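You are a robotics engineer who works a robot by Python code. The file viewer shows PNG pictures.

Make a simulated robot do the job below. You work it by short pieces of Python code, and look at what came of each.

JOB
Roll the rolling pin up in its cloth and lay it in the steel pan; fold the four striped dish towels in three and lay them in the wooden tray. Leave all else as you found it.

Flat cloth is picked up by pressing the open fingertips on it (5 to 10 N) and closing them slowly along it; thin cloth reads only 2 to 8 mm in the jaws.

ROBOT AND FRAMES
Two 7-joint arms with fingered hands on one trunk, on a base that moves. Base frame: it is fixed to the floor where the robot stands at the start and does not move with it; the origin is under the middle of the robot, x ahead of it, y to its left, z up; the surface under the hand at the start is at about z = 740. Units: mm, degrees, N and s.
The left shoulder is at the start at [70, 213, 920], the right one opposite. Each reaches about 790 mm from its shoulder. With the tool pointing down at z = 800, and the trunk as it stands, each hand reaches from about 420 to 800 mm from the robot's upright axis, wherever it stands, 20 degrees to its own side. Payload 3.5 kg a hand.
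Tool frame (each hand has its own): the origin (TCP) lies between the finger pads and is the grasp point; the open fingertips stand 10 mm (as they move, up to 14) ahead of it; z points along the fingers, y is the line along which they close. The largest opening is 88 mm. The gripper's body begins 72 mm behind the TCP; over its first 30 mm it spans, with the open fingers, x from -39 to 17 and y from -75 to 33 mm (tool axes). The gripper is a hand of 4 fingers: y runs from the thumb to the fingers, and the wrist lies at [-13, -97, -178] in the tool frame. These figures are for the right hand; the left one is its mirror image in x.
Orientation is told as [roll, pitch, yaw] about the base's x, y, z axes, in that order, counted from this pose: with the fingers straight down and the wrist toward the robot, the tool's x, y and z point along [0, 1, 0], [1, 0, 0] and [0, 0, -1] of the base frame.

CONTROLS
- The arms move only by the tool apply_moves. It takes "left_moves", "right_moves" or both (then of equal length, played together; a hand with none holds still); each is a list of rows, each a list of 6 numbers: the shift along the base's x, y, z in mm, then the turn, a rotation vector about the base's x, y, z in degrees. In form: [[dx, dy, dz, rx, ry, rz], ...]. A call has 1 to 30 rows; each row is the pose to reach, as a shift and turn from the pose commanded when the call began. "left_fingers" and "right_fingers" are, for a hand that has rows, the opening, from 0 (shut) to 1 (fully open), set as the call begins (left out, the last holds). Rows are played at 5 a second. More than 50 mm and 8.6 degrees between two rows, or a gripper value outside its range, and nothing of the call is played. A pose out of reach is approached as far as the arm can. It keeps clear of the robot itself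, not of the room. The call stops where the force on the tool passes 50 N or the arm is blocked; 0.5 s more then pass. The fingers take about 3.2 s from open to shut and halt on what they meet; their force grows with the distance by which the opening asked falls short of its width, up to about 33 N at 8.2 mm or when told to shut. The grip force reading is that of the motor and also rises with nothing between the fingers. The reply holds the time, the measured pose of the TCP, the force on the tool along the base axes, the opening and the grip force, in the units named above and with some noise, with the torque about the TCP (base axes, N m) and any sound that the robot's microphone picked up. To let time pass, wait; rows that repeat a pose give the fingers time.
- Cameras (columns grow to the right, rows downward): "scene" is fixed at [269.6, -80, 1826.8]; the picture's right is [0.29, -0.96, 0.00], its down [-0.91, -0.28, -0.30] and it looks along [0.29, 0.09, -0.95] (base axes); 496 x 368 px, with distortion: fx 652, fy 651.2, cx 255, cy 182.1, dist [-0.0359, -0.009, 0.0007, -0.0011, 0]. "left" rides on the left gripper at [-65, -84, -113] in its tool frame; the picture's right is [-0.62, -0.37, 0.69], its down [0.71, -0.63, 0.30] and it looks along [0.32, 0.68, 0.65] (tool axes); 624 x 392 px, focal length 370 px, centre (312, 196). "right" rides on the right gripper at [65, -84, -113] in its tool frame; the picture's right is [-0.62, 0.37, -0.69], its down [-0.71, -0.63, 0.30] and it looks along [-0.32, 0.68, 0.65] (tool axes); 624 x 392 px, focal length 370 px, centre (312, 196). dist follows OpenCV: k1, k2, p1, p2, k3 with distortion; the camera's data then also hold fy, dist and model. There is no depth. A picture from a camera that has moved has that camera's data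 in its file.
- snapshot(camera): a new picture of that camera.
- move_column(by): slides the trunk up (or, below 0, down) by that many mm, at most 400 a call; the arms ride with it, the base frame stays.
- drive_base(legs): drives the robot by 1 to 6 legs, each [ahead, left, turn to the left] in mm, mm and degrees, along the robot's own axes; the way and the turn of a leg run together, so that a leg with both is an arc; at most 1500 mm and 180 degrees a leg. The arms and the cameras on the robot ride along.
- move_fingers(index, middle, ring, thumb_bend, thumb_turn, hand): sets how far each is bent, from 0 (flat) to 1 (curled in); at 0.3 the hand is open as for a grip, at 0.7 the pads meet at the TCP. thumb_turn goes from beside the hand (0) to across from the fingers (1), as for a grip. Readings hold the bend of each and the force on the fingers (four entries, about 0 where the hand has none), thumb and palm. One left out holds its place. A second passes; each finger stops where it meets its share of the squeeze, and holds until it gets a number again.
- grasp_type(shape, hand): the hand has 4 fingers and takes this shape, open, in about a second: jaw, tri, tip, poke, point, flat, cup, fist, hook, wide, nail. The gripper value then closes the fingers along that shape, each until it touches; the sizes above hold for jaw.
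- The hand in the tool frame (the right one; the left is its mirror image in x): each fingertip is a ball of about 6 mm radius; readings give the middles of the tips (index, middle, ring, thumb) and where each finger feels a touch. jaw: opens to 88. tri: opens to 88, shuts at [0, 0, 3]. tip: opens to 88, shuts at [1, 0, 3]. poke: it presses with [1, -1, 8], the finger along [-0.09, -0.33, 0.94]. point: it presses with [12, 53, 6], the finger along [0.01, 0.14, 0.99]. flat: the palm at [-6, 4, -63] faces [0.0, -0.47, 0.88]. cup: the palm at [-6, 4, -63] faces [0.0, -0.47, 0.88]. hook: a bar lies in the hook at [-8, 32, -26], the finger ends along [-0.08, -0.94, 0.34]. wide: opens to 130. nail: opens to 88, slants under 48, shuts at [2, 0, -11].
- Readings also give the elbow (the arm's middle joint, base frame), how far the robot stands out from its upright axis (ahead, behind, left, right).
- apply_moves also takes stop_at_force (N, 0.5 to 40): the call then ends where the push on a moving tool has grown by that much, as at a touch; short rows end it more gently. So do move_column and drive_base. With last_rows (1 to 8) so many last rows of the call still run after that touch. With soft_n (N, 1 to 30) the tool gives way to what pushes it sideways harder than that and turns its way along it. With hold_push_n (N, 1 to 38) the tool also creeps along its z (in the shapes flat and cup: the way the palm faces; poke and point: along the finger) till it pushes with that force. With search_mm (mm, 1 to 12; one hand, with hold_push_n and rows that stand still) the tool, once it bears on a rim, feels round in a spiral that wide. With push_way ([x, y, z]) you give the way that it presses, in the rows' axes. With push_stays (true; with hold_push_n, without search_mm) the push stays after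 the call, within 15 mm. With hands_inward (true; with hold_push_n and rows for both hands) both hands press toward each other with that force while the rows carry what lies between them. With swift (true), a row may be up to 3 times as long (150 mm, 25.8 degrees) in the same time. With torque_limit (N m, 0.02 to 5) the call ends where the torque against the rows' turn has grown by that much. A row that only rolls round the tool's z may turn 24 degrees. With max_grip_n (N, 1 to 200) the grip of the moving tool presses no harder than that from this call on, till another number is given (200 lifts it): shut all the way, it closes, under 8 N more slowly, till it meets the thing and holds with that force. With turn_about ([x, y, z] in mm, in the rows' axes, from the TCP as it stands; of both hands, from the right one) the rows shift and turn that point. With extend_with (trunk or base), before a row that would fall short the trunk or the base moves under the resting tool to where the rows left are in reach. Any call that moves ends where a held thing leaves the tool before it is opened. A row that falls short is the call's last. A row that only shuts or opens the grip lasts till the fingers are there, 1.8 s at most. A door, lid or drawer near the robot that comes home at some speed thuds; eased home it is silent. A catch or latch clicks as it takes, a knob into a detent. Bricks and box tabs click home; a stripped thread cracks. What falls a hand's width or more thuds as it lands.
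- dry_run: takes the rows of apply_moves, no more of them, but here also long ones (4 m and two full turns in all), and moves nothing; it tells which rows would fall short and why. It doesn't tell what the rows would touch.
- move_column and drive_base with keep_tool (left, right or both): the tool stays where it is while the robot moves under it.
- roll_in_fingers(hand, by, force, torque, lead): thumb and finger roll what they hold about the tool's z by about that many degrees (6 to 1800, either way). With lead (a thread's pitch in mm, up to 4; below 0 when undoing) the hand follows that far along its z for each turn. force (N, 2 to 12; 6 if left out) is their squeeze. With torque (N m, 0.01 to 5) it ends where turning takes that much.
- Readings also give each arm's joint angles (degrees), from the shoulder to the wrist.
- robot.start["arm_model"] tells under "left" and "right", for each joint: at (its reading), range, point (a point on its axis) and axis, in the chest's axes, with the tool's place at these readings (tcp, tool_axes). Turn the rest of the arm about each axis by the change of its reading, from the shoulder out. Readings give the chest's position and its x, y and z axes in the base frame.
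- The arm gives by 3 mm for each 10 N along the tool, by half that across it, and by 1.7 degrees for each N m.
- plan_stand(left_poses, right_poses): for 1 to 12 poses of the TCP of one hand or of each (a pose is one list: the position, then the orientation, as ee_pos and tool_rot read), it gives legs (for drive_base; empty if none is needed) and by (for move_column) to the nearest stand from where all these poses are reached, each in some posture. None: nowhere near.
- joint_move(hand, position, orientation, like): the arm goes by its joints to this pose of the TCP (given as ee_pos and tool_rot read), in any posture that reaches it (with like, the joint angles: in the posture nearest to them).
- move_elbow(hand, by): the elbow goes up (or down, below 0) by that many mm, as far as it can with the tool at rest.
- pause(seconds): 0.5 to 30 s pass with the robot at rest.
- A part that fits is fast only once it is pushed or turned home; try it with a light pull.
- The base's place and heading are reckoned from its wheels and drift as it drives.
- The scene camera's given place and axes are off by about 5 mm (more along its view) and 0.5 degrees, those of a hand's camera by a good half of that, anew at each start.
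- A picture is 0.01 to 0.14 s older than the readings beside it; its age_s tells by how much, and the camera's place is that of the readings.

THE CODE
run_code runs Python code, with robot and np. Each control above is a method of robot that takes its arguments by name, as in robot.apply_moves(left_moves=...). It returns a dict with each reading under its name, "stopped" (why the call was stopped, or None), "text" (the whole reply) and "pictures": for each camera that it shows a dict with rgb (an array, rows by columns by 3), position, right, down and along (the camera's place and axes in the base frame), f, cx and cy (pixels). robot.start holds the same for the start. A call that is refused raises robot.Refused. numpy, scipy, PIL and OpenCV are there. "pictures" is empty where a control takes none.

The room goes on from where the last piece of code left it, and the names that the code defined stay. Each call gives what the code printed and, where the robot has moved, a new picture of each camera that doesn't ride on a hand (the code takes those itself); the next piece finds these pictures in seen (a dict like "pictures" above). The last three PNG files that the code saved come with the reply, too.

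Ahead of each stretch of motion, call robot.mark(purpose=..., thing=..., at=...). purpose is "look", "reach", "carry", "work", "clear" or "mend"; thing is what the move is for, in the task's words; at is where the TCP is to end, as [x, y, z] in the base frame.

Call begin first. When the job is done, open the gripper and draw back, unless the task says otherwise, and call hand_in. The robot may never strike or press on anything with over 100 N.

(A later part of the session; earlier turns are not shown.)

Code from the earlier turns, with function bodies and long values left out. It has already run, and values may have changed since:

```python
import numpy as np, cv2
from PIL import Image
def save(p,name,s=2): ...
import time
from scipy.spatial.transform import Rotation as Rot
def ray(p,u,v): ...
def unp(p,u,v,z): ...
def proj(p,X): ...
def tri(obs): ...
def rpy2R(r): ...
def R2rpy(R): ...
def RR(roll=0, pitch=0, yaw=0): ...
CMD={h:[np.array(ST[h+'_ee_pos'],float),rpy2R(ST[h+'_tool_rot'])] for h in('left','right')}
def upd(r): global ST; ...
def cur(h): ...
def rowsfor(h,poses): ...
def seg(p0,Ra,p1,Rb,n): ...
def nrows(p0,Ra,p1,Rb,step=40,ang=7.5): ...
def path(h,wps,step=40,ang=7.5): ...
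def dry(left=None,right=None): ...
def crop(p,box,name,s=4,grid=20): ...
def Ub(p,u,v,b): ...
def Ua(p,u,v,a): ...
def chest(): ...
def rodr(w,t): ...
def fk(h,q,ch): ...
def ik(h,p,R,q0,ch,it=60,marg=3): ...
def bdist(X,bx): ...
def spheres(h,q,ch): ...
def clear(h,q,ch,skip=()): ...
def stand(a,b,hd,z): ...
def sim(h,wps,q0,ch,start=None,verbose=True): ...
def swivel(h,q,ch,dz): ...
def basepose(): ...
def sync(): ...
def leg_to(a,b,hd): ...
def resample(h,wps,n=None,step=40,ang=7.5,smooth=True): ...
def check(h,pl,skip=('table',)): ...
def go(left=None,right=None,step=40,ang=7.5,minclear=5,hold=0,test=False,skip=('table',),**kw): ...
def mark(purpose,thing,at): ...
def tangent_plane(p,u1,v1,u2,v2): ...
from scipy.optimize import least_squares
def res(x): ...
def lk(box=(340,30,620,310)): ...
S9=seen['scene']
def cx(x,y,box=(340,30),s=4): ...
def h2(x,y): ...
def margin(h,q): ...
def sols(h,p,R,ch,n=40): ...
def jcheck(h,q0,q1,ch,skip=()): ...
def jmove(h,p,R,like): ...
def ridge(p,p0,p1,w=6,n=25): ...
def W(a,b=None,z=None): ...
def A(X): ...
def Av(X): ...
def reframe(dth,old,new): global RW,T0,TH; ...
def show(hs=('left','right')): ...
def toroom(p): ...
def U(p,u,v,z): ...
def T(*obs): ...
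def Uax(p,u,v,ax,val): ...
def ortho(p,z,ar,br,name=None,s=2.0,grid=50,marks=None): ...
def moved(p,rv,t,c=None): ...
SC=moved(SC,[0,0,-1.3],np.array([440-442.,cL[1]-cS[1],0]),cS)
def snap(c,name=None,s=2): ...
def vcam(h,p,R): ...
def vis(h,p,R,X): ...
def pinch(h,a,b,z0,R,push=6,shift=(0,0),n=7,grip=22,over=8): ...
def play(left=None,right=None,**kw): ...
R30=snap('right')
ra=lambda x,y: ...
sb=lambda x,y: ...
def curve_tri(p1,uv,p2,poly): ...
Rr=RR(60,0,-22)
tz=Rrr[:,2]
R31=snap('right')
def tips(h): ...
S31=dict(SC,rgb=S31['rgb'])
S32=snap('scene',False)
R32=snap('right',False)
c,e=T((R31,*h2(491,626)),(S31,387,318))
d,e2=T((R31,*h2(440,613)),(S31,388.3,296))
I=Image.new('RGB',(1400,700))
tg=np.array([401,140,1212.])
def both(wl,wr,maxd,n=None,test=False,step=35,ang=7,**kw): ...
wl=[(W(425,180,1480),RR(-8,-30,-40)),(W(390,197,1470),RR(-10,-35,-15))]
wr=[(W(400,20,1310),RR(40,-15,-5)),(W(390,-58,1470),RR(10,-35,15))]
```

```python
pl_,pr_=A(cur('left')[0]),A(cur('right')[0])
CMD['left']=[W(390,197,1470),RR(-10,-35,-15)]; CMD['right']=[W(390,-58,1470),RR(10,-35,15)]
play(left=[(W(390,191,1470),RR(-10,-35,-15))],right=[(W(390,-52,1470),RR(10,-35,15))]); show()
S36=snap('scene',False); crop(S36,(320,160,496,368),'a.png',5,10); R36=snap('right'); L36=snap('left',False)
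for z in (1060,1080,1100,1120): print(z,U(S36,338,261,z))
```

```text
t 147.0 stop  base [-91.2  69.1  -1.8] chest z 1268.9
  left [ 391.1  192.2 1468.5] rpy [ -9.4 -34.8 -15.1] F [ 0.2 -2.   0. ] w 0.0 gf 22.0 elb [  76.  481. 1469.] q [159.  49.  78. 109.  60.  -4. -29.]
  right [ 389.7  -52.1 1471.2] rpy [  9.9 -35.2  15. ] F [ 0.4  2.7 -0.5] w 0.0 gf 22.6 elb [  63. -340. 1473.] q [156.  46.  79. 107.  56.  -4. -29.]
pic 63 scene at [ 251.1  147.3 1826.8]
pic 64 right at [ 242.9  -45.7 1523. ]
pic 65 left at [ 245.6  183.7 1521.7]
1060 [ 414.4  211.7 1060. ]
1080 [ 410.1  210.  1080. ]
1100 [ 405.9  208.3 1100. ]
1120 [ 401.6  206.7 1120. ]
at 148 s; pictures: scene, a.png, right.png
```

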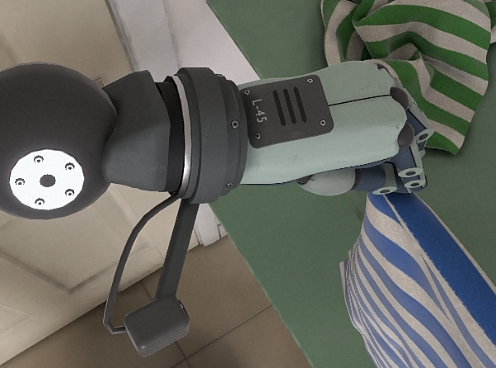

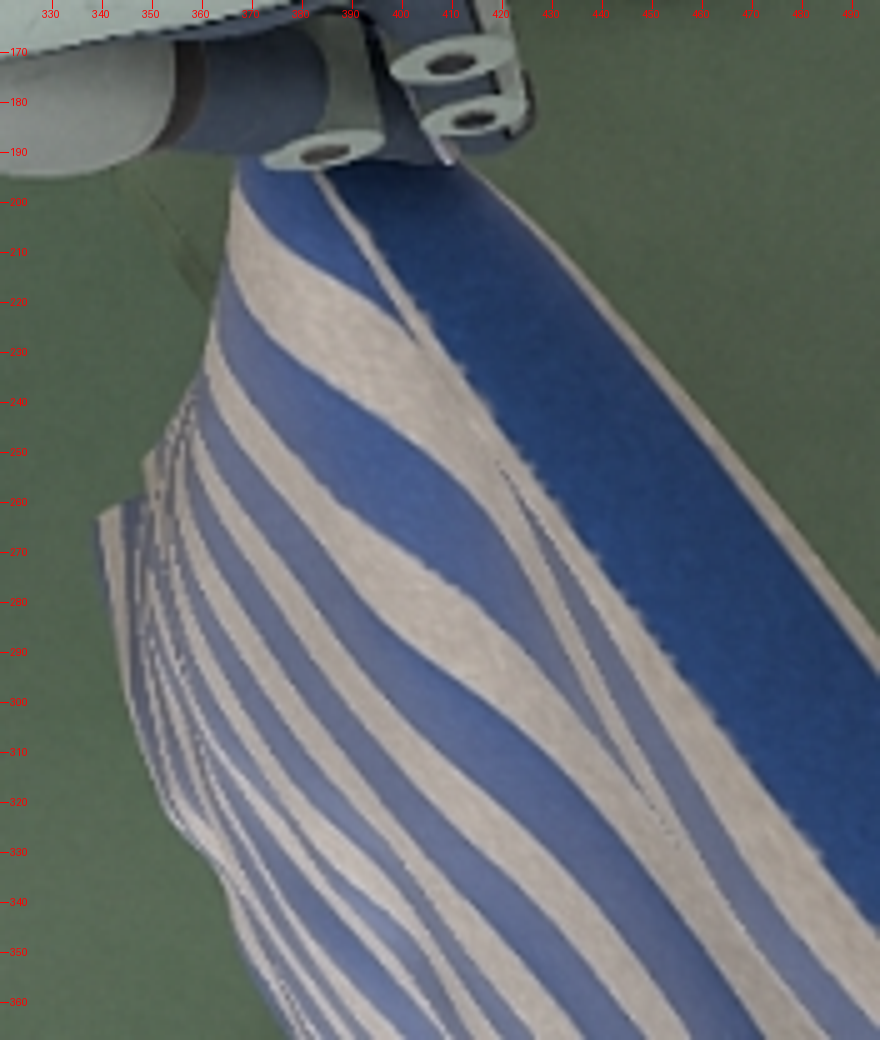

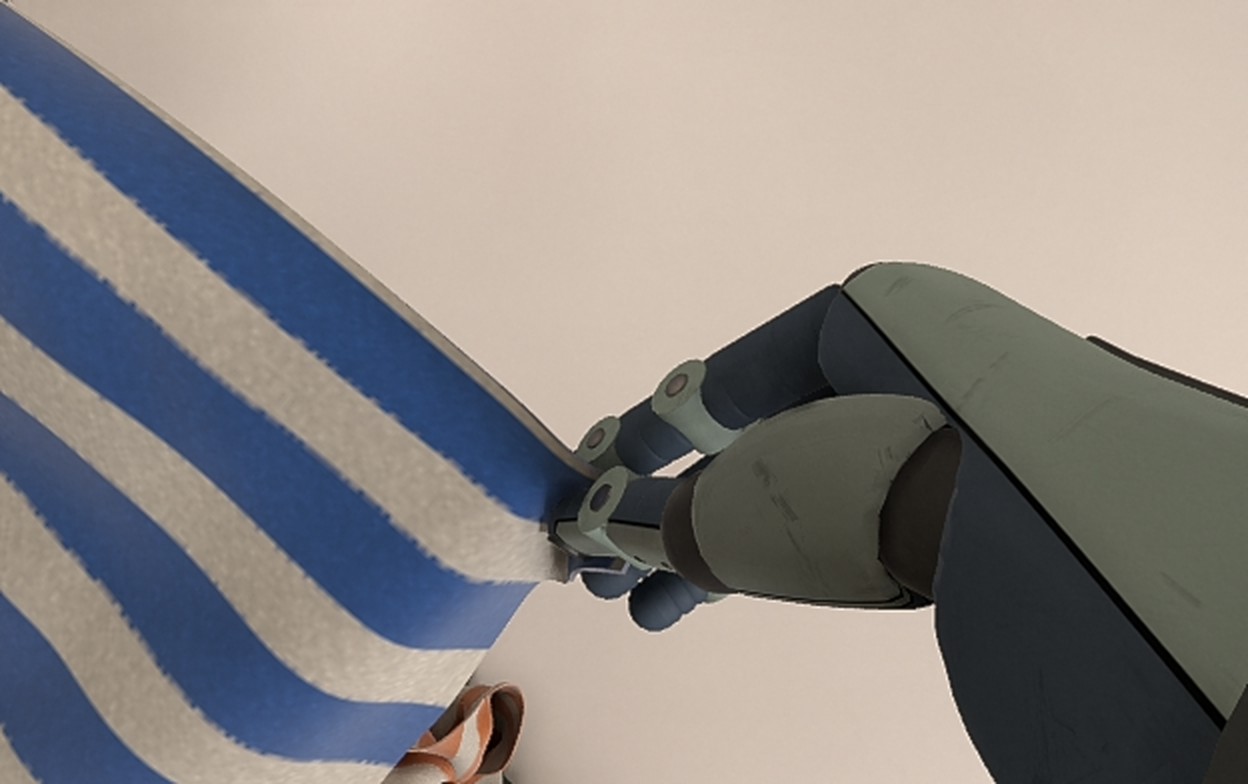

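```python
crop(R30,(225,150,335,300),'a.png',8,10)
crop(R30,(280,0,430,150),'b.png',7,10)
# period: stripe borders on the right edge seen from two right-hand views is weak, so use the green towel lying on the shelf as well
ortho(dict(SC,rgb=S9['rgb']),1185,(480,730),(200,480),'c.png',s=4,grid=20)
```

```text
at 148 s; pictures: a.png, b.png, c.png
```

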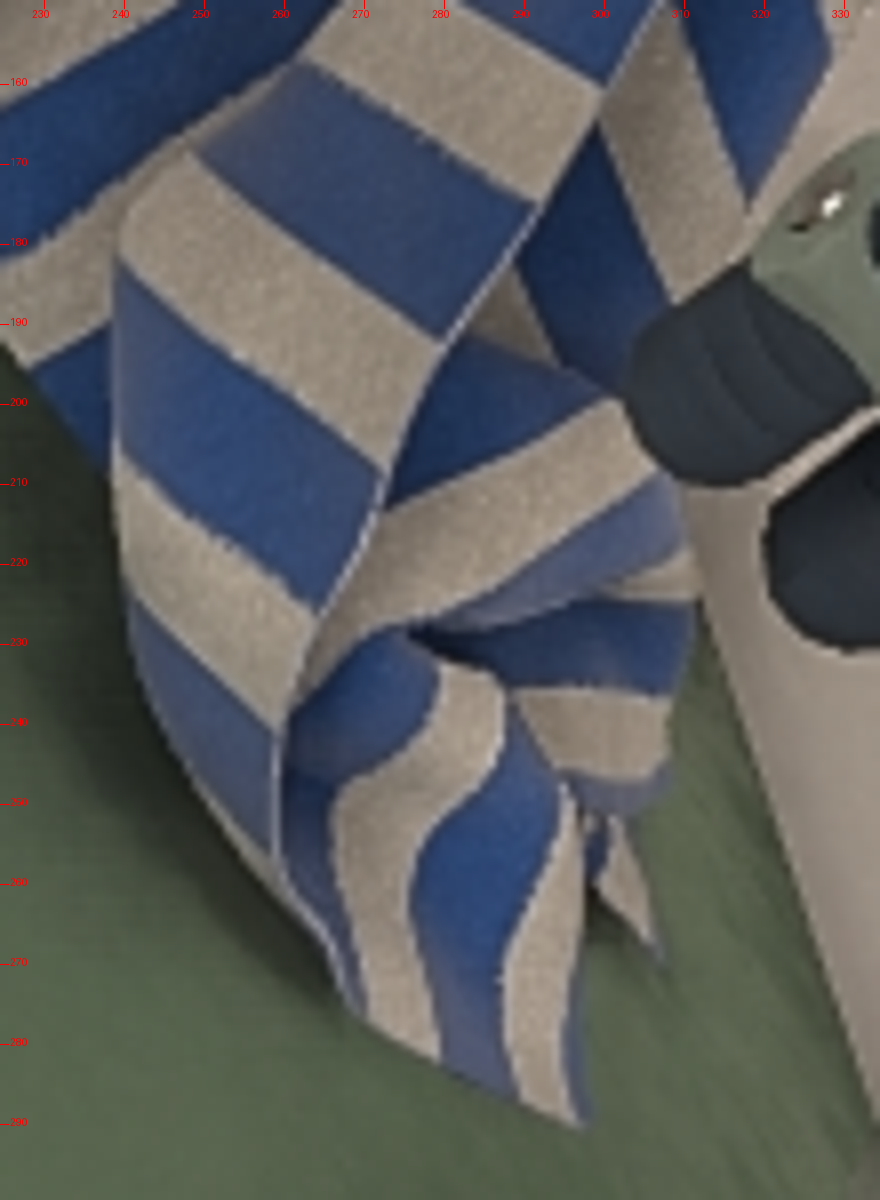

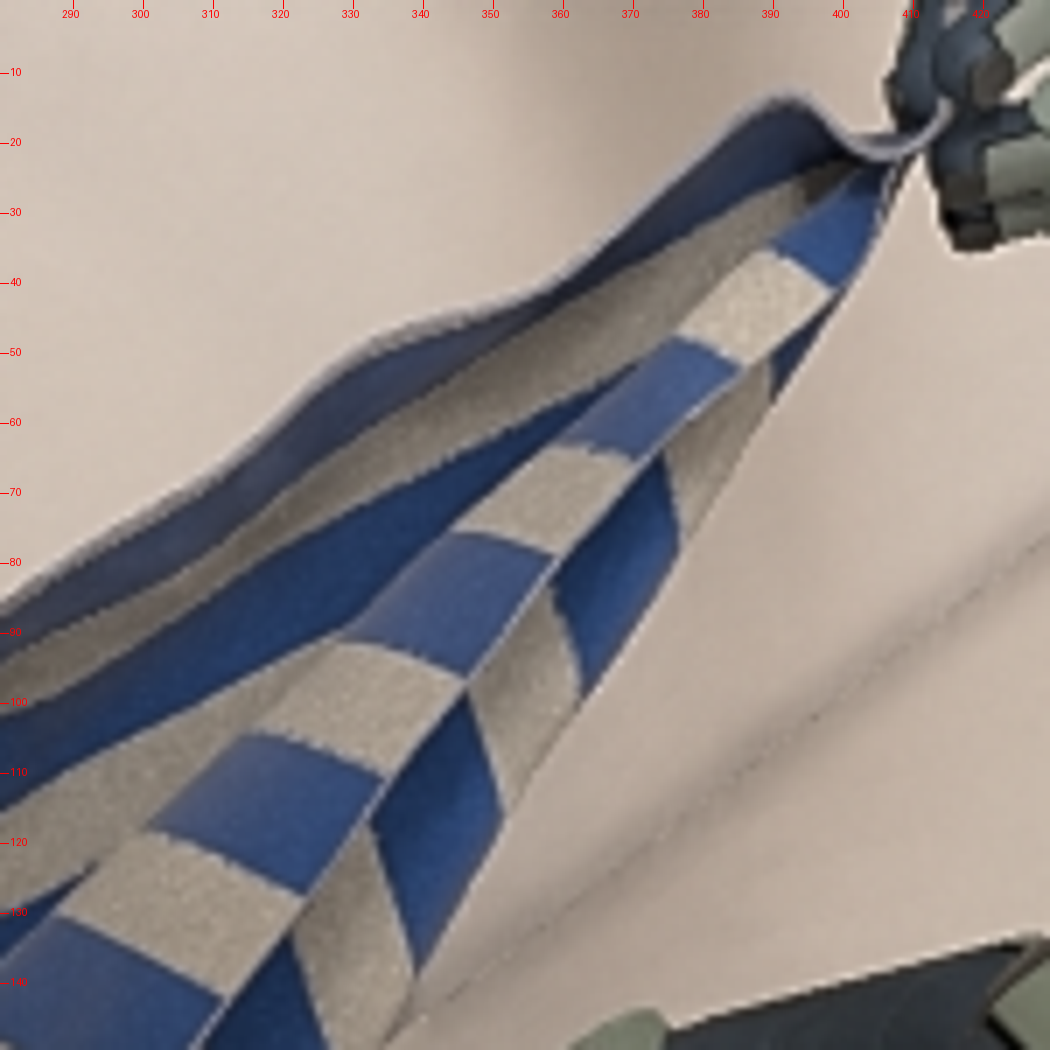

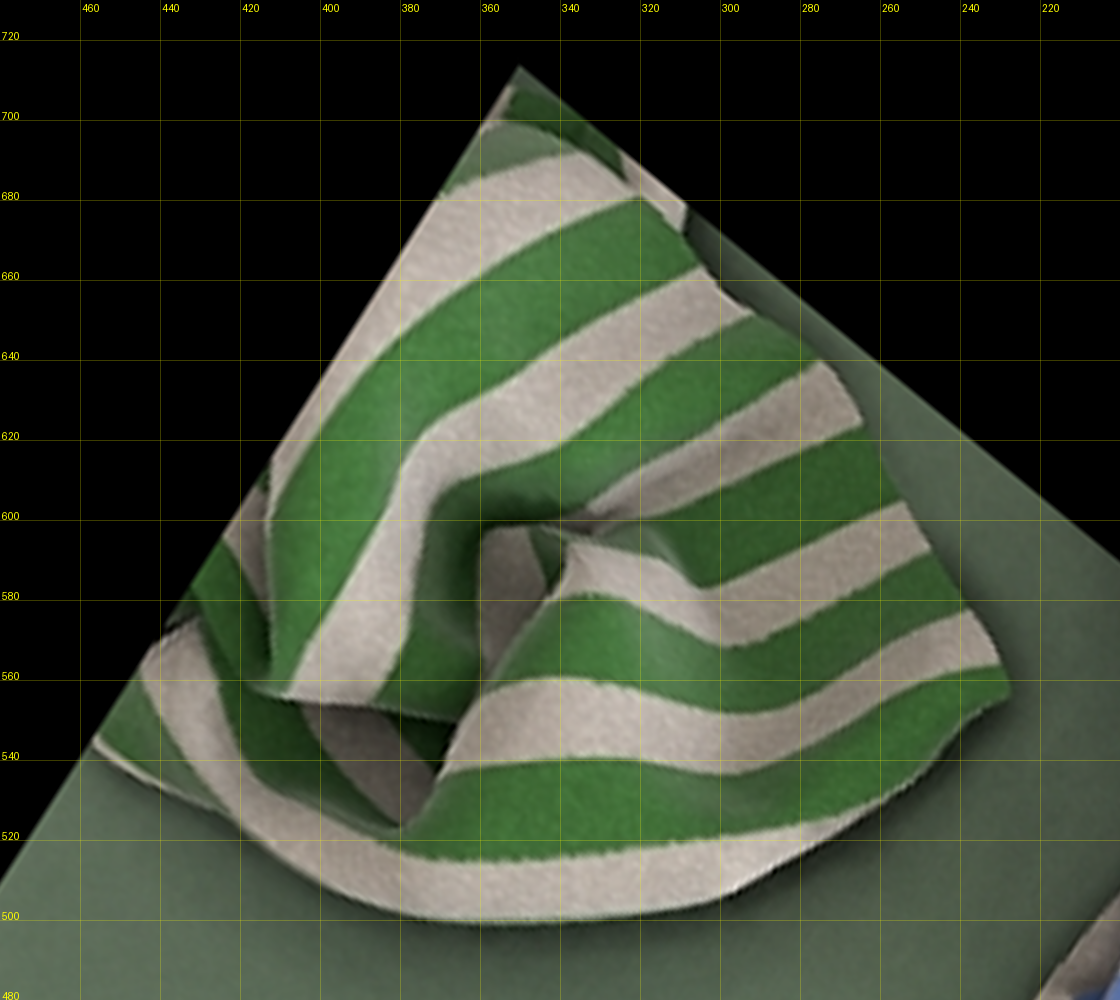

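```python
E=[(260,257),(269.5,277),(279.5,282),(290,287.5),(296.5,290),(298,290.5)]
for z in (1176,1185): 
    X=np.array([U(R30,*e,z) for e in E]); print(z,X,np.linalg.norm(np.diff(X,axis=0),axis=1))
# the hanging edge: borders along it, assuming each step has the stripe's true width
B=[(399,41),(385.5,52.5),(371,65.5),(359,79),(346.5,97),(334.5,111),(323.5,127.5),(311.5,142.5),(300,160),(291.5,175),(280,192),(273,209),(264.5,226.5),(259,240.5),(259,257)]
p0=np.array([441.4,130.1,1468.9]); print(np.linalg.norm(p0-R30['position']))
for per in (37,40):
  def res(t):
    X=np.array([R30['position']+ray(R30,*b)/np.linalg.norm(ray(R30,*b))*tt for b,tt in zip(B,t)])
    d=np.linalg.norm(np.diff(X,axis=0),axis=1); w=np.where(np.arange(len(d))%2==0,.45,.55)*per
    return np.r_[d-w,np.linalg.norm(X[0]-p0)-(1.55*per-14),0.6*np.diff(t,2)]
  s=least_squares(res,np.linspace(410,380,len(B))); X=np.array([R30['position']+ray(R30,*b)/np.linalg.norm(ray(R30,*b))*tt for b,tt in zip(B,s.x)]); print(per,s.cost,X[[0,4,8,10,12,14]])
```

```text
1176 [[ 526.1   81.5 1176. ]
 [ 539.5   58.8 1176. ]
 [ 557.7   63.9 1176. ]
 [ 578.    69.1 1176. ]
 [ 591.8   74.4 1176. ]
 [ 595.1   75.8 1176. ]] [26.4 18.9 21.  14.7  3.6]
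1185 [[ 514.    63.8 1185. ]
 [ 526.7   42.3 1185. ]
 [ 543.9   47.1 1185. ]
 [ 563.1   52.1 1185. ]
 [ 576.1   57.1 1185. ]
 [ 579.3   58.4 1185. ]] [25.  17.9 19.9 13.9  3.4]
419.3528594390102
37 10.533873346942878 [[ 442.2  113.2 1428.7]
 [ 444.4   91.8 1357.2]
 [ 450.8   59.7 1288.8]
 [ 452.    36.2 1260.3]
 [ 452.4    5.6 1238.7]
 [ 449.7  -29.6 1232. ]]
40 19.710890933420455 [[ 439.5  106.4 1427.1]
 [ 459.8  128.5 1358.9]
 [ 474.7  109.  1280.2]
 [ 479.7   88.6 1245.1]
 [ 484.3   59.1 1216.6]
 [ 485.3   22.6 1205.3]]
at 148 s; pictures: none, as the robot has not moved
```

```python
out=[]
for z in (1470,1560):
 for roll in (0,-15,15):
  for pitch in (0,-10,-20,-30):
    for yaw in (30,45,60,75):
        R=RR(roll,pitch,yaw); pos=W(390,-52,z)
        G=np.array([(410,b,z-d) for b in (210,150,70,0,-60) for d in (380,440)])
        v=vis('right',pos,R,G)
        if v[:2].all():
            e,w,q=check('right',resample('right',[(pos,R)])); out.append((z,roll,pitch,yaw,int(v.sum()),round(e),q,np.round(proj(vcam('right',pos,R),G[1])[0])))
for o in sorted(out,key=lambda o:(o[5]>1,o[3],-o[4]))[:14]: print(o)
```

```text
(1470, 0, 0, 30, 10, 0, array([159.,  11.,  55.,  54.,  74., -58., -71.]), array([  5., 126.]))
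(1470, 15, 0, 30, 10, 0, array([155.,  15.,  55.,  52.,  70., -66., -63.]), array([ 75., 203.]))
(1560, 0, 0, 30, 10, 0, array([ 154.,   -6.,   17.,   18.,   35., -101.,  -47.]), array([  5., 126.]))
(1560, 15, 0, 30, 10, 0, array([ 149.,   -1.,   26.,   13.,   28., -105.,  -33.]), array([ 75., 203.]))
(1470, 15, -10, 30, 7, 0, array([153.,  30.,  71.,  71.,  64., -47., -53.]), array([ 27., 247.]))
(1560, 15, -10, 30, 7, 0, array([158.,   6.,  41.,  31.,  57., -84., -58.]), array([ 27., 247.]))
(1470, 0, 0, 45, 10, 0, array([157.,  11.,  50.,  52.,  67., -70., -81.]), array([ 68., 133.]))
(1470, 15, 0, 45, 10, 0, array([153.,  11.,  45.,  46.,  59., -84., -71.]), array([127., 200.]))
(1560, 0, 0, 45, 10, 0, array([ 149.,   -2.,   25.,   11.,   18., -107.,  -43.]), array([ 68., 133.]))
(1470, 0, -10, 45, 8, 0, array([156.,  26.,  67.,  69.,  62., -50., -70.]), array([ 12., 173.]))
(1560, 0, -10, 45, 8, 0, array([158.,   4.,  37.,  30.,  51., -87., -71.]), array([ 12., 173.]))
(1470, 15, -10, 45, 7, 0, array([151.,  27.,  66.,  62.,  59., -63., -66.]), array([ 85., 243.]))
(1560, 15, -10, 45, 7, 0, array([151.,   6.,  40.,  22.,  38., -98., -54.]), array([ 85., 243.]))
(1470, -15, 0, 45, 6, 0, array([161.,  13.,  58.,  62.,  70., -52., -83.]), array([ 6., 44.]))
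at 148 s; pictures: none, as the robot has not moved
```

```python
mark('carry','blue dish towel',(385,-50,1470))
wl=[(W(385,190,1470),RR(-5,-3,-35))]; wr=[(W(385,-50,1470),RR(5,-3,35))]
if both(wl,wr,245,test=True): both(wl,wr,245)
show(); L37=snap('left'); R37=snap('right'); S37=snap('scene',False)
```

```text
6 rows, dist 240 243 (np.float64(0.27898337804676837), (18, 'lwall', 'upper'), array([159.,  22.,  61.,  62.,  74., -55., -68.])) (np.float64(0.10750376932959142), (306, 'bwall', 'palm'), array([157.,  18.,  61.,  59.,  70., -57., -68.])) every row is in reach
t 150.2 stop  base [-91.2  69.1  -1.8] chest z 1268.9
  left [ 385.   189.7 1469.8] rpy [ -5.   -2.7 -35.4] F [ 0.2 -1.5 -0.1] w 0.0 gf 21.6 elb [  99.  362. 1531.] q [160.  21.  59.  63.  72. -56. -68.]
  right [ 384.2  -50.8 1471.8] rpy [ 5.  -3.  34.7] F [ 0.1  2.  -0.7] w 0.0 gf 21.6 elb [  91. -214. 1532.] q [158.  18.  60.  60.  69. -58. -67.]
pic 66 left at [ 281.9  197.3 1583.7]
pic 67 right at [ 279.1  -56.  1585.8]
pic 68 scene at [ 251.1  147.3 1826.8]
at 151 s; pictures: scene, left.png, right.png
```

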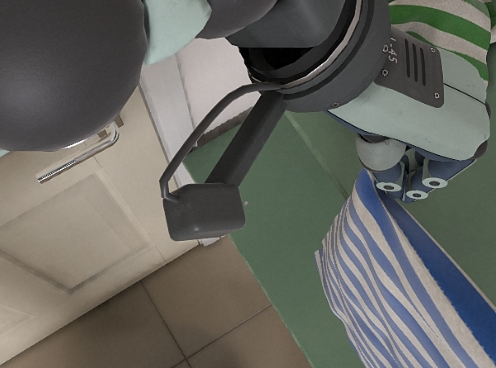

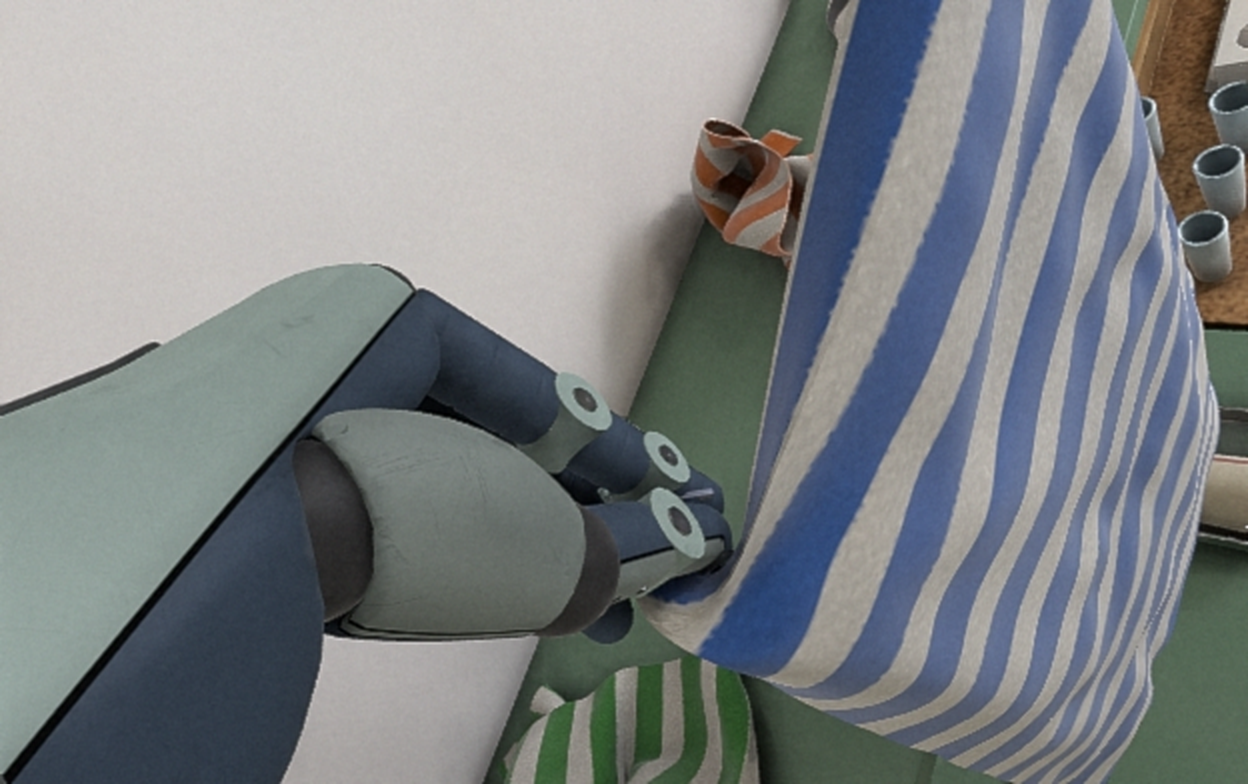

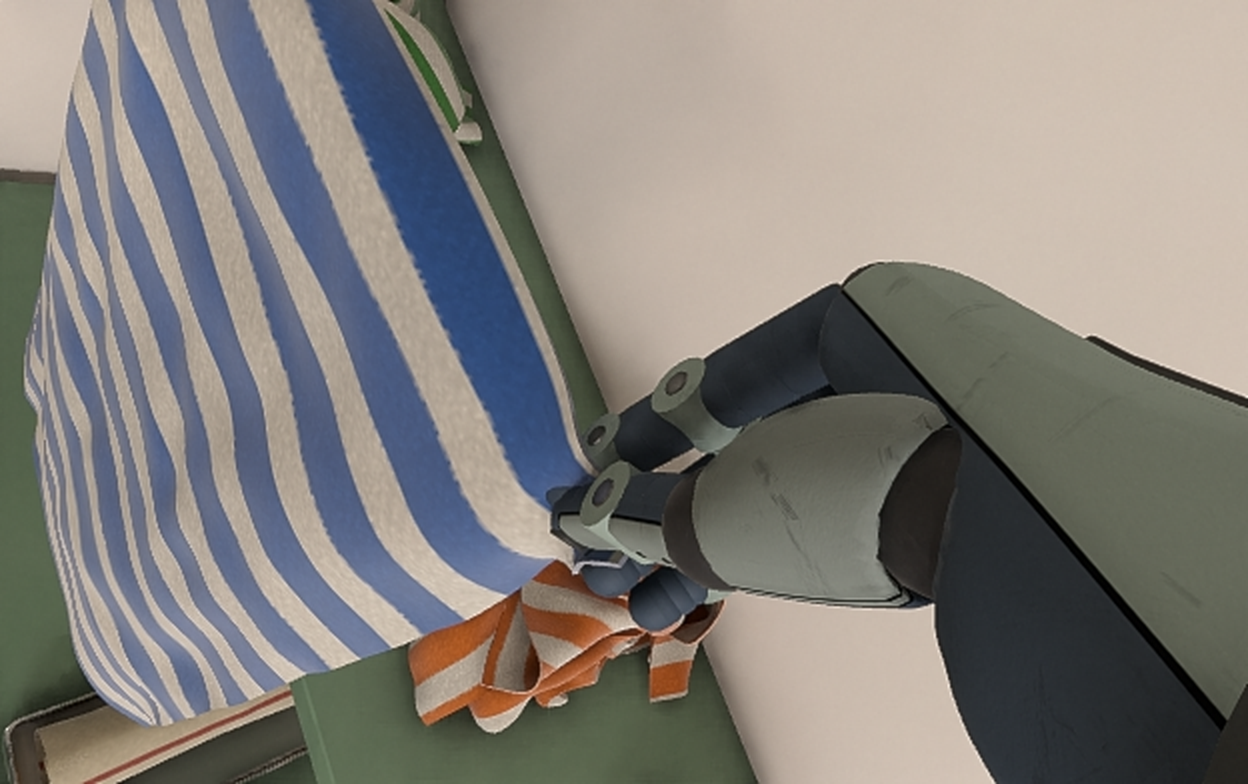

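```python
crop(L37,(440,230,624,392),'a.png',7,10); crop(S37,(305,160,445,368),'b.png',6,10); crop(R37,(10,220,180,380),'c.png',7,10)
```

```text
at 151 s; pictures: a.png, b.png, c.png
```

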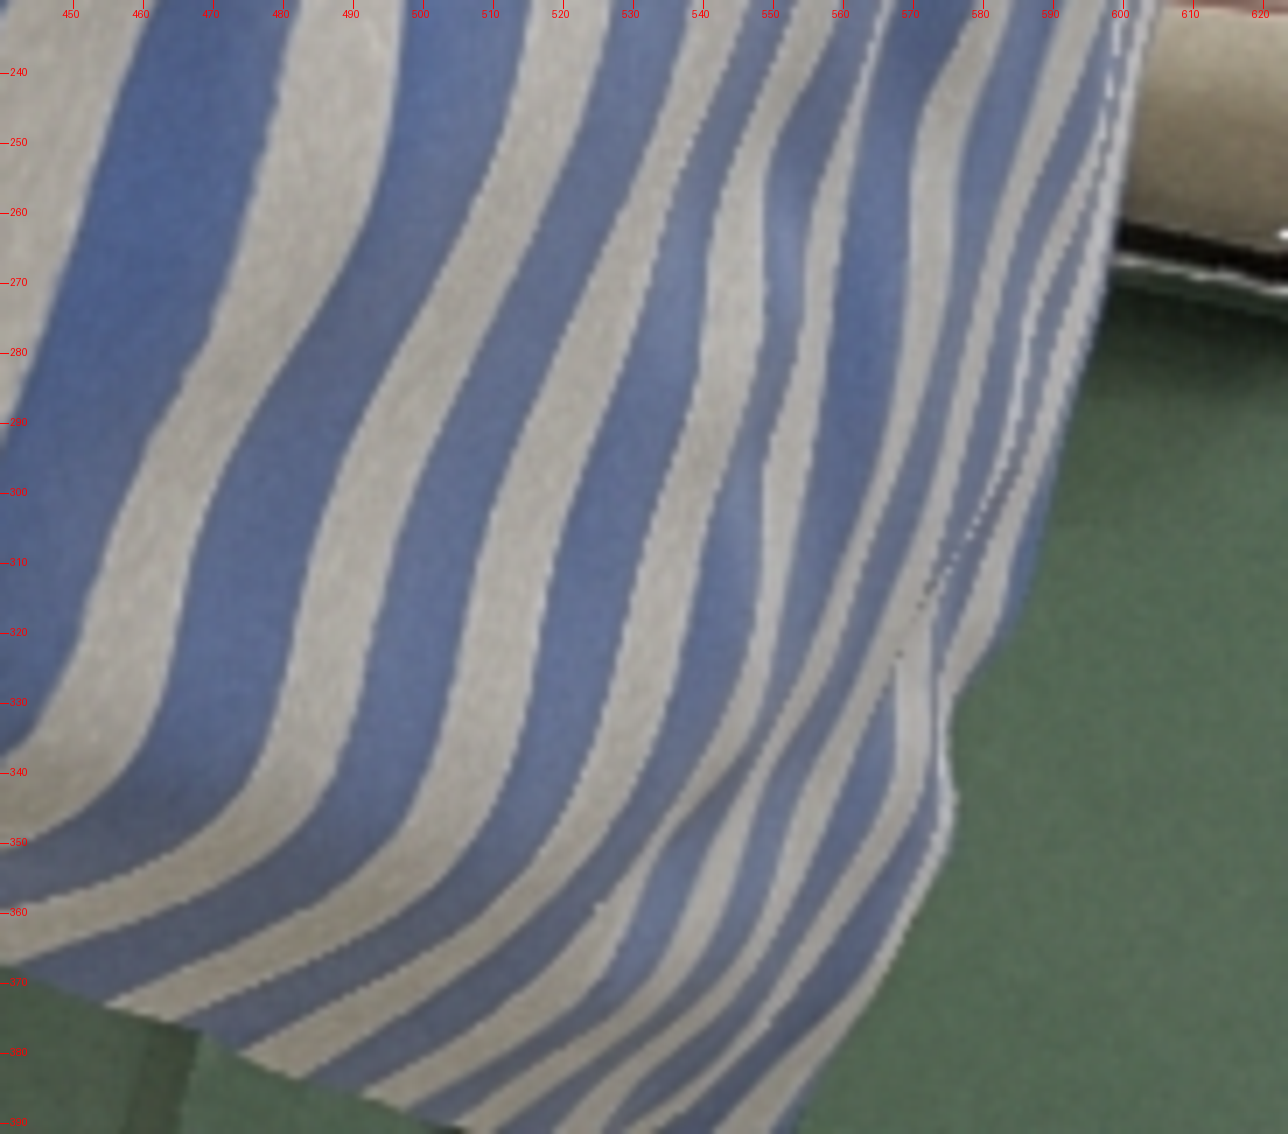

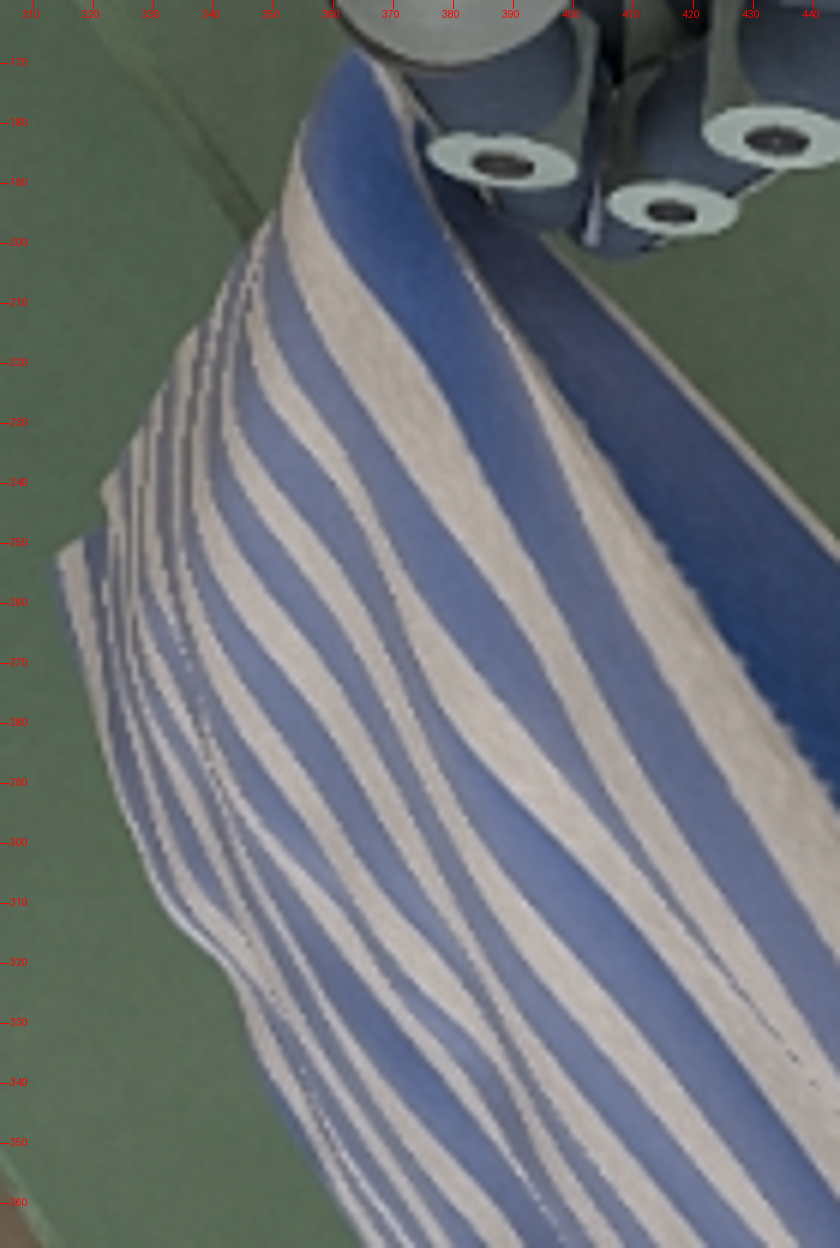

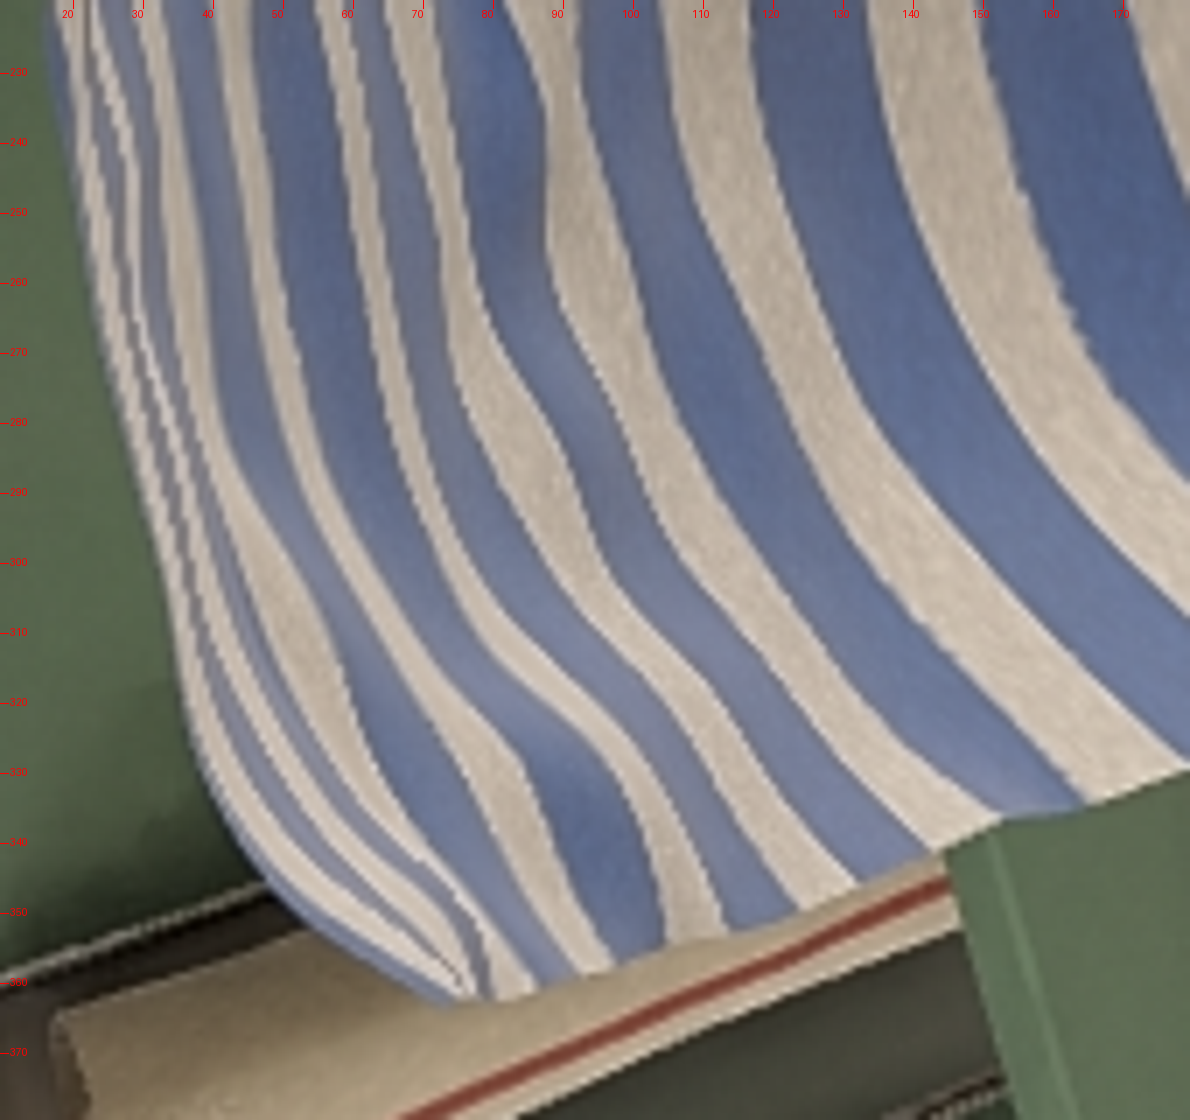

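```python
la=lambda x,y:cx(x,y,(440,230),7); sb=lambda x,y:cx(x,y,(305,160),6); rc=lambda x,y:cx(x,y,(10,220),7)
botL=[la(*p) for p in [(790,1134),(830,1055),(890,975),(945,860),(957,800),(948,730),(1010,640),(1050,520),(1110,290),(1160,20)]]
for s_ in [(75,650),(110,770),(160,900),(235,990),(260,1060),(320,1170)]: print(curve_tri(S37,sb(*s_),L37,botL))
print('left edge borders')
edL=[la(0,965),la(105,1003),la(240,1055),la(360,1100),la(460,1130)]
edS=[sb(*p) for p in [(300,130),(280,205),(235,260),(200,320),(178,350),(150,405),(125,450),(102,482),(100,530),(55,555)]]
for l_ in [(0,965),(105,1003),(240,1055),(360,1100),(460,1130)]: print(curve_tri(L37,la(*l_),S37,edS))
botR=[rc(*p) for p in [(450,1005),(300,925),(220,810),(180,690),(160,510),(100,300),(50,60)]]
for s_ in [(320,1170),(360,1245)]: print(curve_tri(S37,sb(*s_),R37,botR))
botL2=[h2(*p) for p in [(1168,640),(1200,540),(1212,460),(1219,410),(1208,375)]]
for r_ in [(100,300),(50,60)]: print(curve_tri(R37,rc(*r_),L37,botL2))
```

```text
(array([402.2, 225.3, 985.3]), np.float64(4.2))
(array([399.4, 201.9, 952.5]), np.float64(0.1))
(array([396.1, 172.9, 929.3]), np.float64(0.0))
(array([ 385.6,  147.2, 1009.8]), np.float64(1.5))
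(array([390., 132., 959.]), np.float64(0.0))
(array([405.7, 100.5, 843. ]), np.float64(0.0))
left edge borders
(array([ 376.3,  218.4, 1366.8]), np.float64(0.0))
(array([ 378.6,  220.1, 1339.7]), np.float64(0.0))
(array([ 381.3,  222.9, 1298.6]), np.float64(0.0))
(array([ 387.7,  226.8, 1241.9]), np.float64(0.0))
(array([ 390.7,  229. , 1194.4]), np.float64(0.0))
(array([404.3, 100.9, 851.9]), np.float64(0.0))
(array([385.7,  88.5, 958.1]), np.float64(0.0))
(array([ 354.7,   57.7, 1138.7]), np.float64(0.0))
(array([ 365.3,  114. , 1079.5]), np.float64(0.1))
at 151 s; pictures: none, as the robot has not moved
```

```python
e31=[h2(*p) for p in [(452,0),(470,32),(522,105),(570,172),(598,220),(634,275),(655,300),(680,340)]]
Xs=[]
for b in B[5:]:
    X,e=curve_tri(R30,b,R31,e31); print(b,X,e,proj(R31,X)[0]*2); Xs.append(X)
print(np.linalg.norm(np.diff(Xs,axis=0),axis=1))
```

```text
(334.5, 111) [ 453.   103.7 1340.3] 30.6 [438.7 -60.3]
(323.5, 127.5) [ 460.   104.4 1321.6] 0.3 [471.5  35.1]
(311.5, 142.5) [ 461.5   97.2 1303.1] 0.4 [527.5 111.6]
(300, 160) [ 466.    91.1 1283.3] 0.2 [573.9 179.7]
(291.5, 175) [ 471.6   87.3 1267. ] 0.4 [602.5 226.1]
(280, 192) [ 476.    81.6 1247.1] 0.1 [636.2 277.8]
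(273, 209) [ 484.3   77.  1230.1] 0.2 [660.1 309.3]
(264.5, 226.5) [ 492.5   72.9 1210.9] 1.4 [680.3 342.1]
(259, 240.5) [ 502.5   73.3 1194.5] 12.3 [684.  363.6]
(259, 257) [ 520.3   74.1 1179. ] 14.9 [684.5 368.9]
[20.  19.9 21.2 17.7 21.1 19.5 21.2 19.3 23.6]
at 151 s; pictures: none, as the robot has not moved
```

```python
def simfold(pathf,Tend,Ltot,Lg,mu,mu2=None,N=44,floor=0.,dt=2.5e-4,pin_ang=None,rec=0.5,walls=None,x_init=None):
    """batch 2D heavy elastica. node 0 = free end, node N = pinch. mm, s."""
    Lg=np.array(Lg,float); Bn=len(Lg); mu=np.array(mu,float)[:,None]; mu2=mu if mu2 is None else np.array(mu2,float)[:,None]
    g=2500.; ds=Ltot/N; Bs=(g*Lg**3)[:,None]; ks=0.2/dt**2; kc=0.06/dt**2; th=2.5
    p0=pathf(0); x=np.tile(p0[0]*np.ones(N+1),(Bn,1)); z=np.tile(p0[1]-ds*np.arange(N,-1,-1),(Bn,1)); vx=np.zeros_like(x); vz=np.zeros_like(x)
    out=[]; ii=np.arange(N+1); bi=np.arange(Bn)[:,None]; valid=(ii[None,:N]<ii[:,None]-3)[None]
    for k in range(int(Tend/dt)+1):
        t=k*dt
        dx=np.diff(x);dz=np.diff(z); l=np.hypot(dx,dz); tx=dx/l;tz=dz/l
        f=ks*(l-ds)+0.1/dt*(np.diff(vx)*tx+np.diff(vz)*tz)
        ang=np.arctan2(tx[:,:-1]*tz[:,1:]-tz[:,:-1]*tx[:,1:],tx[:,:-1]*tx[:,1:]+tz[:,:-1]*tz[:,1:])
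        M=np.zeros_like(x); M[:,1:-1]=Bs*ang/ds
        Q=-np.diff(M)/ds/ds
        fx=f*tx-Q*tz; fz=f*tz+Q*tx
        ax=np.zeros_like(x);az=np.full_like(x,-g); ax[:,:-1]+=fx;ax[:,1:]-=fx;az[:,:-1]+=fz;az[:,1:]-=fz
        if k%20==0:
            xs0,xs1=x[:,None,:-1],x[:,None,1:]; u=(x[:,:,None]-xs0)/np.where(abs(xs1-xs0)<4,1e9,xs1-xs0)
            zz=z[:,None,:-1]+u*dz[:,None,:]; ok=valid&(u>=-.05)&(u<=1.05)&(abs(xs1-xs0)>=4)&(zz<z[:,:,None]+3)
            zz=np.where(ok,zz,-1e3); J=zz.argmax(2); has=zz.max(2)>-500; Uu=np.clip(np.take_along_axis(u,J[:,:,None],2)[:,:,0],0,1)
        zs=np.where(has,z[bi,J]*(1-Uu)+z[bi,J+1]*Uu+th,floor); vs=np.where(has,vx[bi,J],0)
        Nn=np.maximum(0,kc*(zs-z)-0.05/dt*vz*(zs>z)); az+=Nn
        R_=np.where(has,Nn,0); 
        idx=(bi*(N+1)+J).ravel(); az-=(np.bincount(idx,(R_*(1-Uu)).ravel(),x.size)+np.bincount(idx+1,(R_*Uu).ravel(),x.size)).reshape(x.shape)
        vx+=dt*(ax-8*vx); vz+=dt*(az-8*vz)
        fr=np.clip(vs-vx,-np.where(has,mu2,mu)*Nn*dt,np.where(has,mu2,mu)*Nn*dt)*np.where(has,.5,1); vx+=fr
        vx-=np.bincount(idx,np.where(has,fr,0).ravel(),x.size).reshape(x.shape)
        x+=dt*vx; z+=dt*vz; p=pathf(t); vx[:,-1]=0;vz[:,-1]=0; x[:,-1]=p[0]; z[:,-1]=p[1]
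        if k%int(rec/dt)==0 or k==int(Tend/dt): out.append((t,x.copy(),z.copy()))
    return out
def mkpath(wps,v=70.):
    wps=np.array(wps,float); tt=np.r_[0,np.cumsum(np.linalg.norm(np.diff(wps,axis=0),axis=1))/v]
    return (lambda t:(np.interp(t,tt,wps[:,0]),np.interp(t,tt,wps[:,1]))),tt[-1]+0.4
def report(out,ds):
    t,x,z=out[-1]; N=x.shape[1]-1
    for b in range(len(x)):
        i1=x[b,:N*6//10].argmax(); i2=i1+x[b,i1:].argmin()
        print('  edge %.0f fold1 %.0f (s=%.0f) fold2 %.0f (s=%.0f) pinch %.0f  h %.0f'%(x[b,0],x[b,i1],i1*ds,x[b,i2],i2*ds,x[b,-1],z[b,:-3].max()))
def draw(out,name='a.png'):
    from PIL import ImageDraw
    Bn=len(out[0][1]); I=Image.new('RGB',(330*Bn,680),'white'); d=ImageDraw.Draw(I)
    for b in range(Bn):
        for k,(t,x,z) in enumerate(out):
            d.line([(330*b+70+1.4*xx,660-1.4*zz) for xx,zz in zip(x[b],z[b])],fill=(255,0,0) if k==len(out)-1 else (120,120,200),width=2 if k==len(out)-1 else 1)
    I.save(name)
Lp=432
wps=[(-10,440),(15,420),(150,300),(140,250),(0,150),(0,135),(60,105),(110,60),(132,18)]
pf,Te=mkpath(wps); t0=time.time()
out=simfold(pf,Te,Lp,[15,22,30,22],[.6,.6,.6,.35]); print(time.time()-t0); report(out,Lp/44); draw(out)
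```

```text
4.377957105636597
  edge -10 fold1 131 (s=196) fold2 21 (s=314) pinch 132  h 16
  edge -9 fold1 157 (s=177) fold2 27 (s=314) pinch 132  h 22
  edge -11 fold1 151 (s=245) fold2 62 (s=353) pinch 132  h 32
  edge -10 fold1 155 (s=177) fold2 26 (s=314) pinch 132  h 22
at 151 s; pictures: a.png
```

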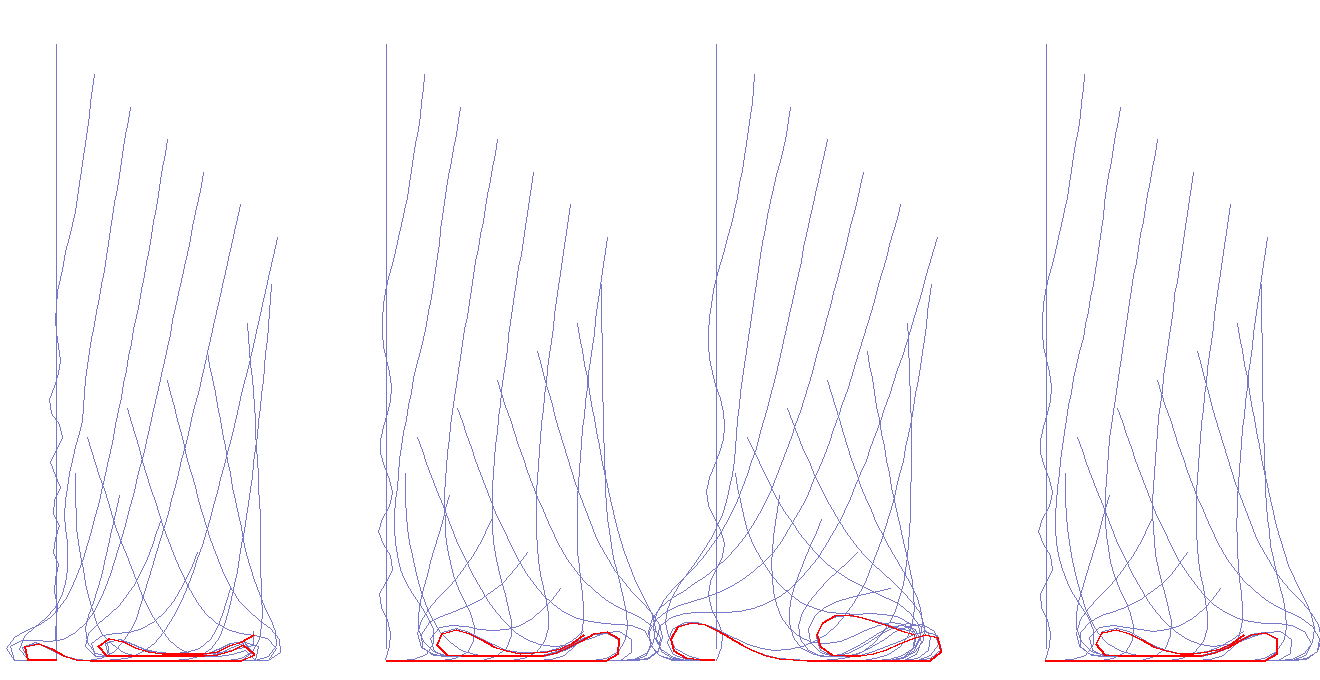

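```python
def batch(paths,cases,N=44,v=80.,rec=0.4):
    """paths: list of waypoint lists; cases: (Lg,mu,dz)"""
    W_=[];Lg=[];mu=[]
    for w in paths:
        for c in cases: W_.append(np.array(w,float)+[0,c[2]]); Lg.append(c[0]); mu.append(c[1])
    tts=[np.r_[0,np.cumsum(np.linalg.norm(np.diff(w,axis=0),axis=1))/v]+.2 for w in W_]; Te=max(t[-1] for t in tts)+.4
    tg_=np.arange(0,Te+.02,.002); PX=np.array([np.interp(tg_,t,w[:,0]) for t,w in zip(tts,W_)]).T; PZ=np.array([np.interp(tg_,t,w[:,1]) for t,w in zip(tts,W_)]).T
    def pf(t):
        if t==0 and pf.first: pf.first=False; return PX[0].mean(),PZ[0].max()
        i=int(t/.002); f=t/.002-i; return PX[i]*(1-f)+PX[i+1]*f,(PZ[i]*(1-f)+PZ[i+1]*f)+(PZ[0].max()-PZ[0])*max(0,1-t/.2)
    pf.first=True
    return simfold(pf,Te,Lp,Lg,mu,N=N,rec=rec)
cases=[(15,.6,0),(22,.6,0),(30,.6,0),(22,.35,0),(22,.6,8),(22,.6,-8)]
P1=[(-15,446),(0,436),(110,405),(150,320),(135,300),(-10,255),(-15,165),(40,135),(100,75),(124,18)]
P2=[(-15,446),(0,436),(110,405),(140,320),(60,280),(-15,200),(-15,160),(60,125),(110,65),(124,18)]
t0=time.time(); out=batch([P1,P2],cases); print(time.time()-t0); report(out,Lp/44)
def draw(out,idx,name='a.png'):
    from PIL import ImageDraw
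    I=Image.new('RGB',(300*len(idx),660),'white'); d=ImageDraw.Draw(I)
    for j,b in enumerate(idx):
        for k,(t,x,z) in enumerate(out):
            d.line([(300*j+50+1.4*xx,650-1.4*zz) for xx,zz in zip(x[b],z[b])],fill=(255,0,0) if k==len(out)-1 else (120,120,200),width=2 if k==len(out)-1 else 1)
    I.save(name)
draw(out,[0,1,2,5,7])
```

```text
5.595553874969482
  edge -17 fold1 118 (s=137) fold2 -13 (s=275) pinch 124  h 15
  edge -14 fold1 123 (s=137) fold2 -11 (s=285) pinch 124  h 22
  edge -29 fold1 130 (s=167) fold2 5 (s=304) pinch 124  h 31
  edge -13 fold1 124 (s=137) fold2 -10 (s=285) pinch 124  h 22
  edge -7 fold1 124 (s=137) fold2 -12 (s=285) pinch 124  h 22
  edge -36 fold1 119 (s=157) fold2 -5 (s=295) pinch 124  h 22
  edge -18 fold1 129 (s=147) fold2 0 (s=285) pinch 124  h 15
  edge -14 fold1 132 (s=147) fold2 -1 (s=295) pinch 124  h 22
  edge -31 fold1 136 (s=177) fold2 14 (s=314) pinch 124  h 30
  edge -13 fold1 133 (s=147) fold2 -0 (s=295) pinch 124  h 22
  edge -7 fold1 133 (s=147) fold2 -2 (s=295) pinch 124  h 22
  edge -42 fold1 125 (s=167) fold2 4 (s=304) pinch 124  h 22
at 151 s; pictures: a.png
```

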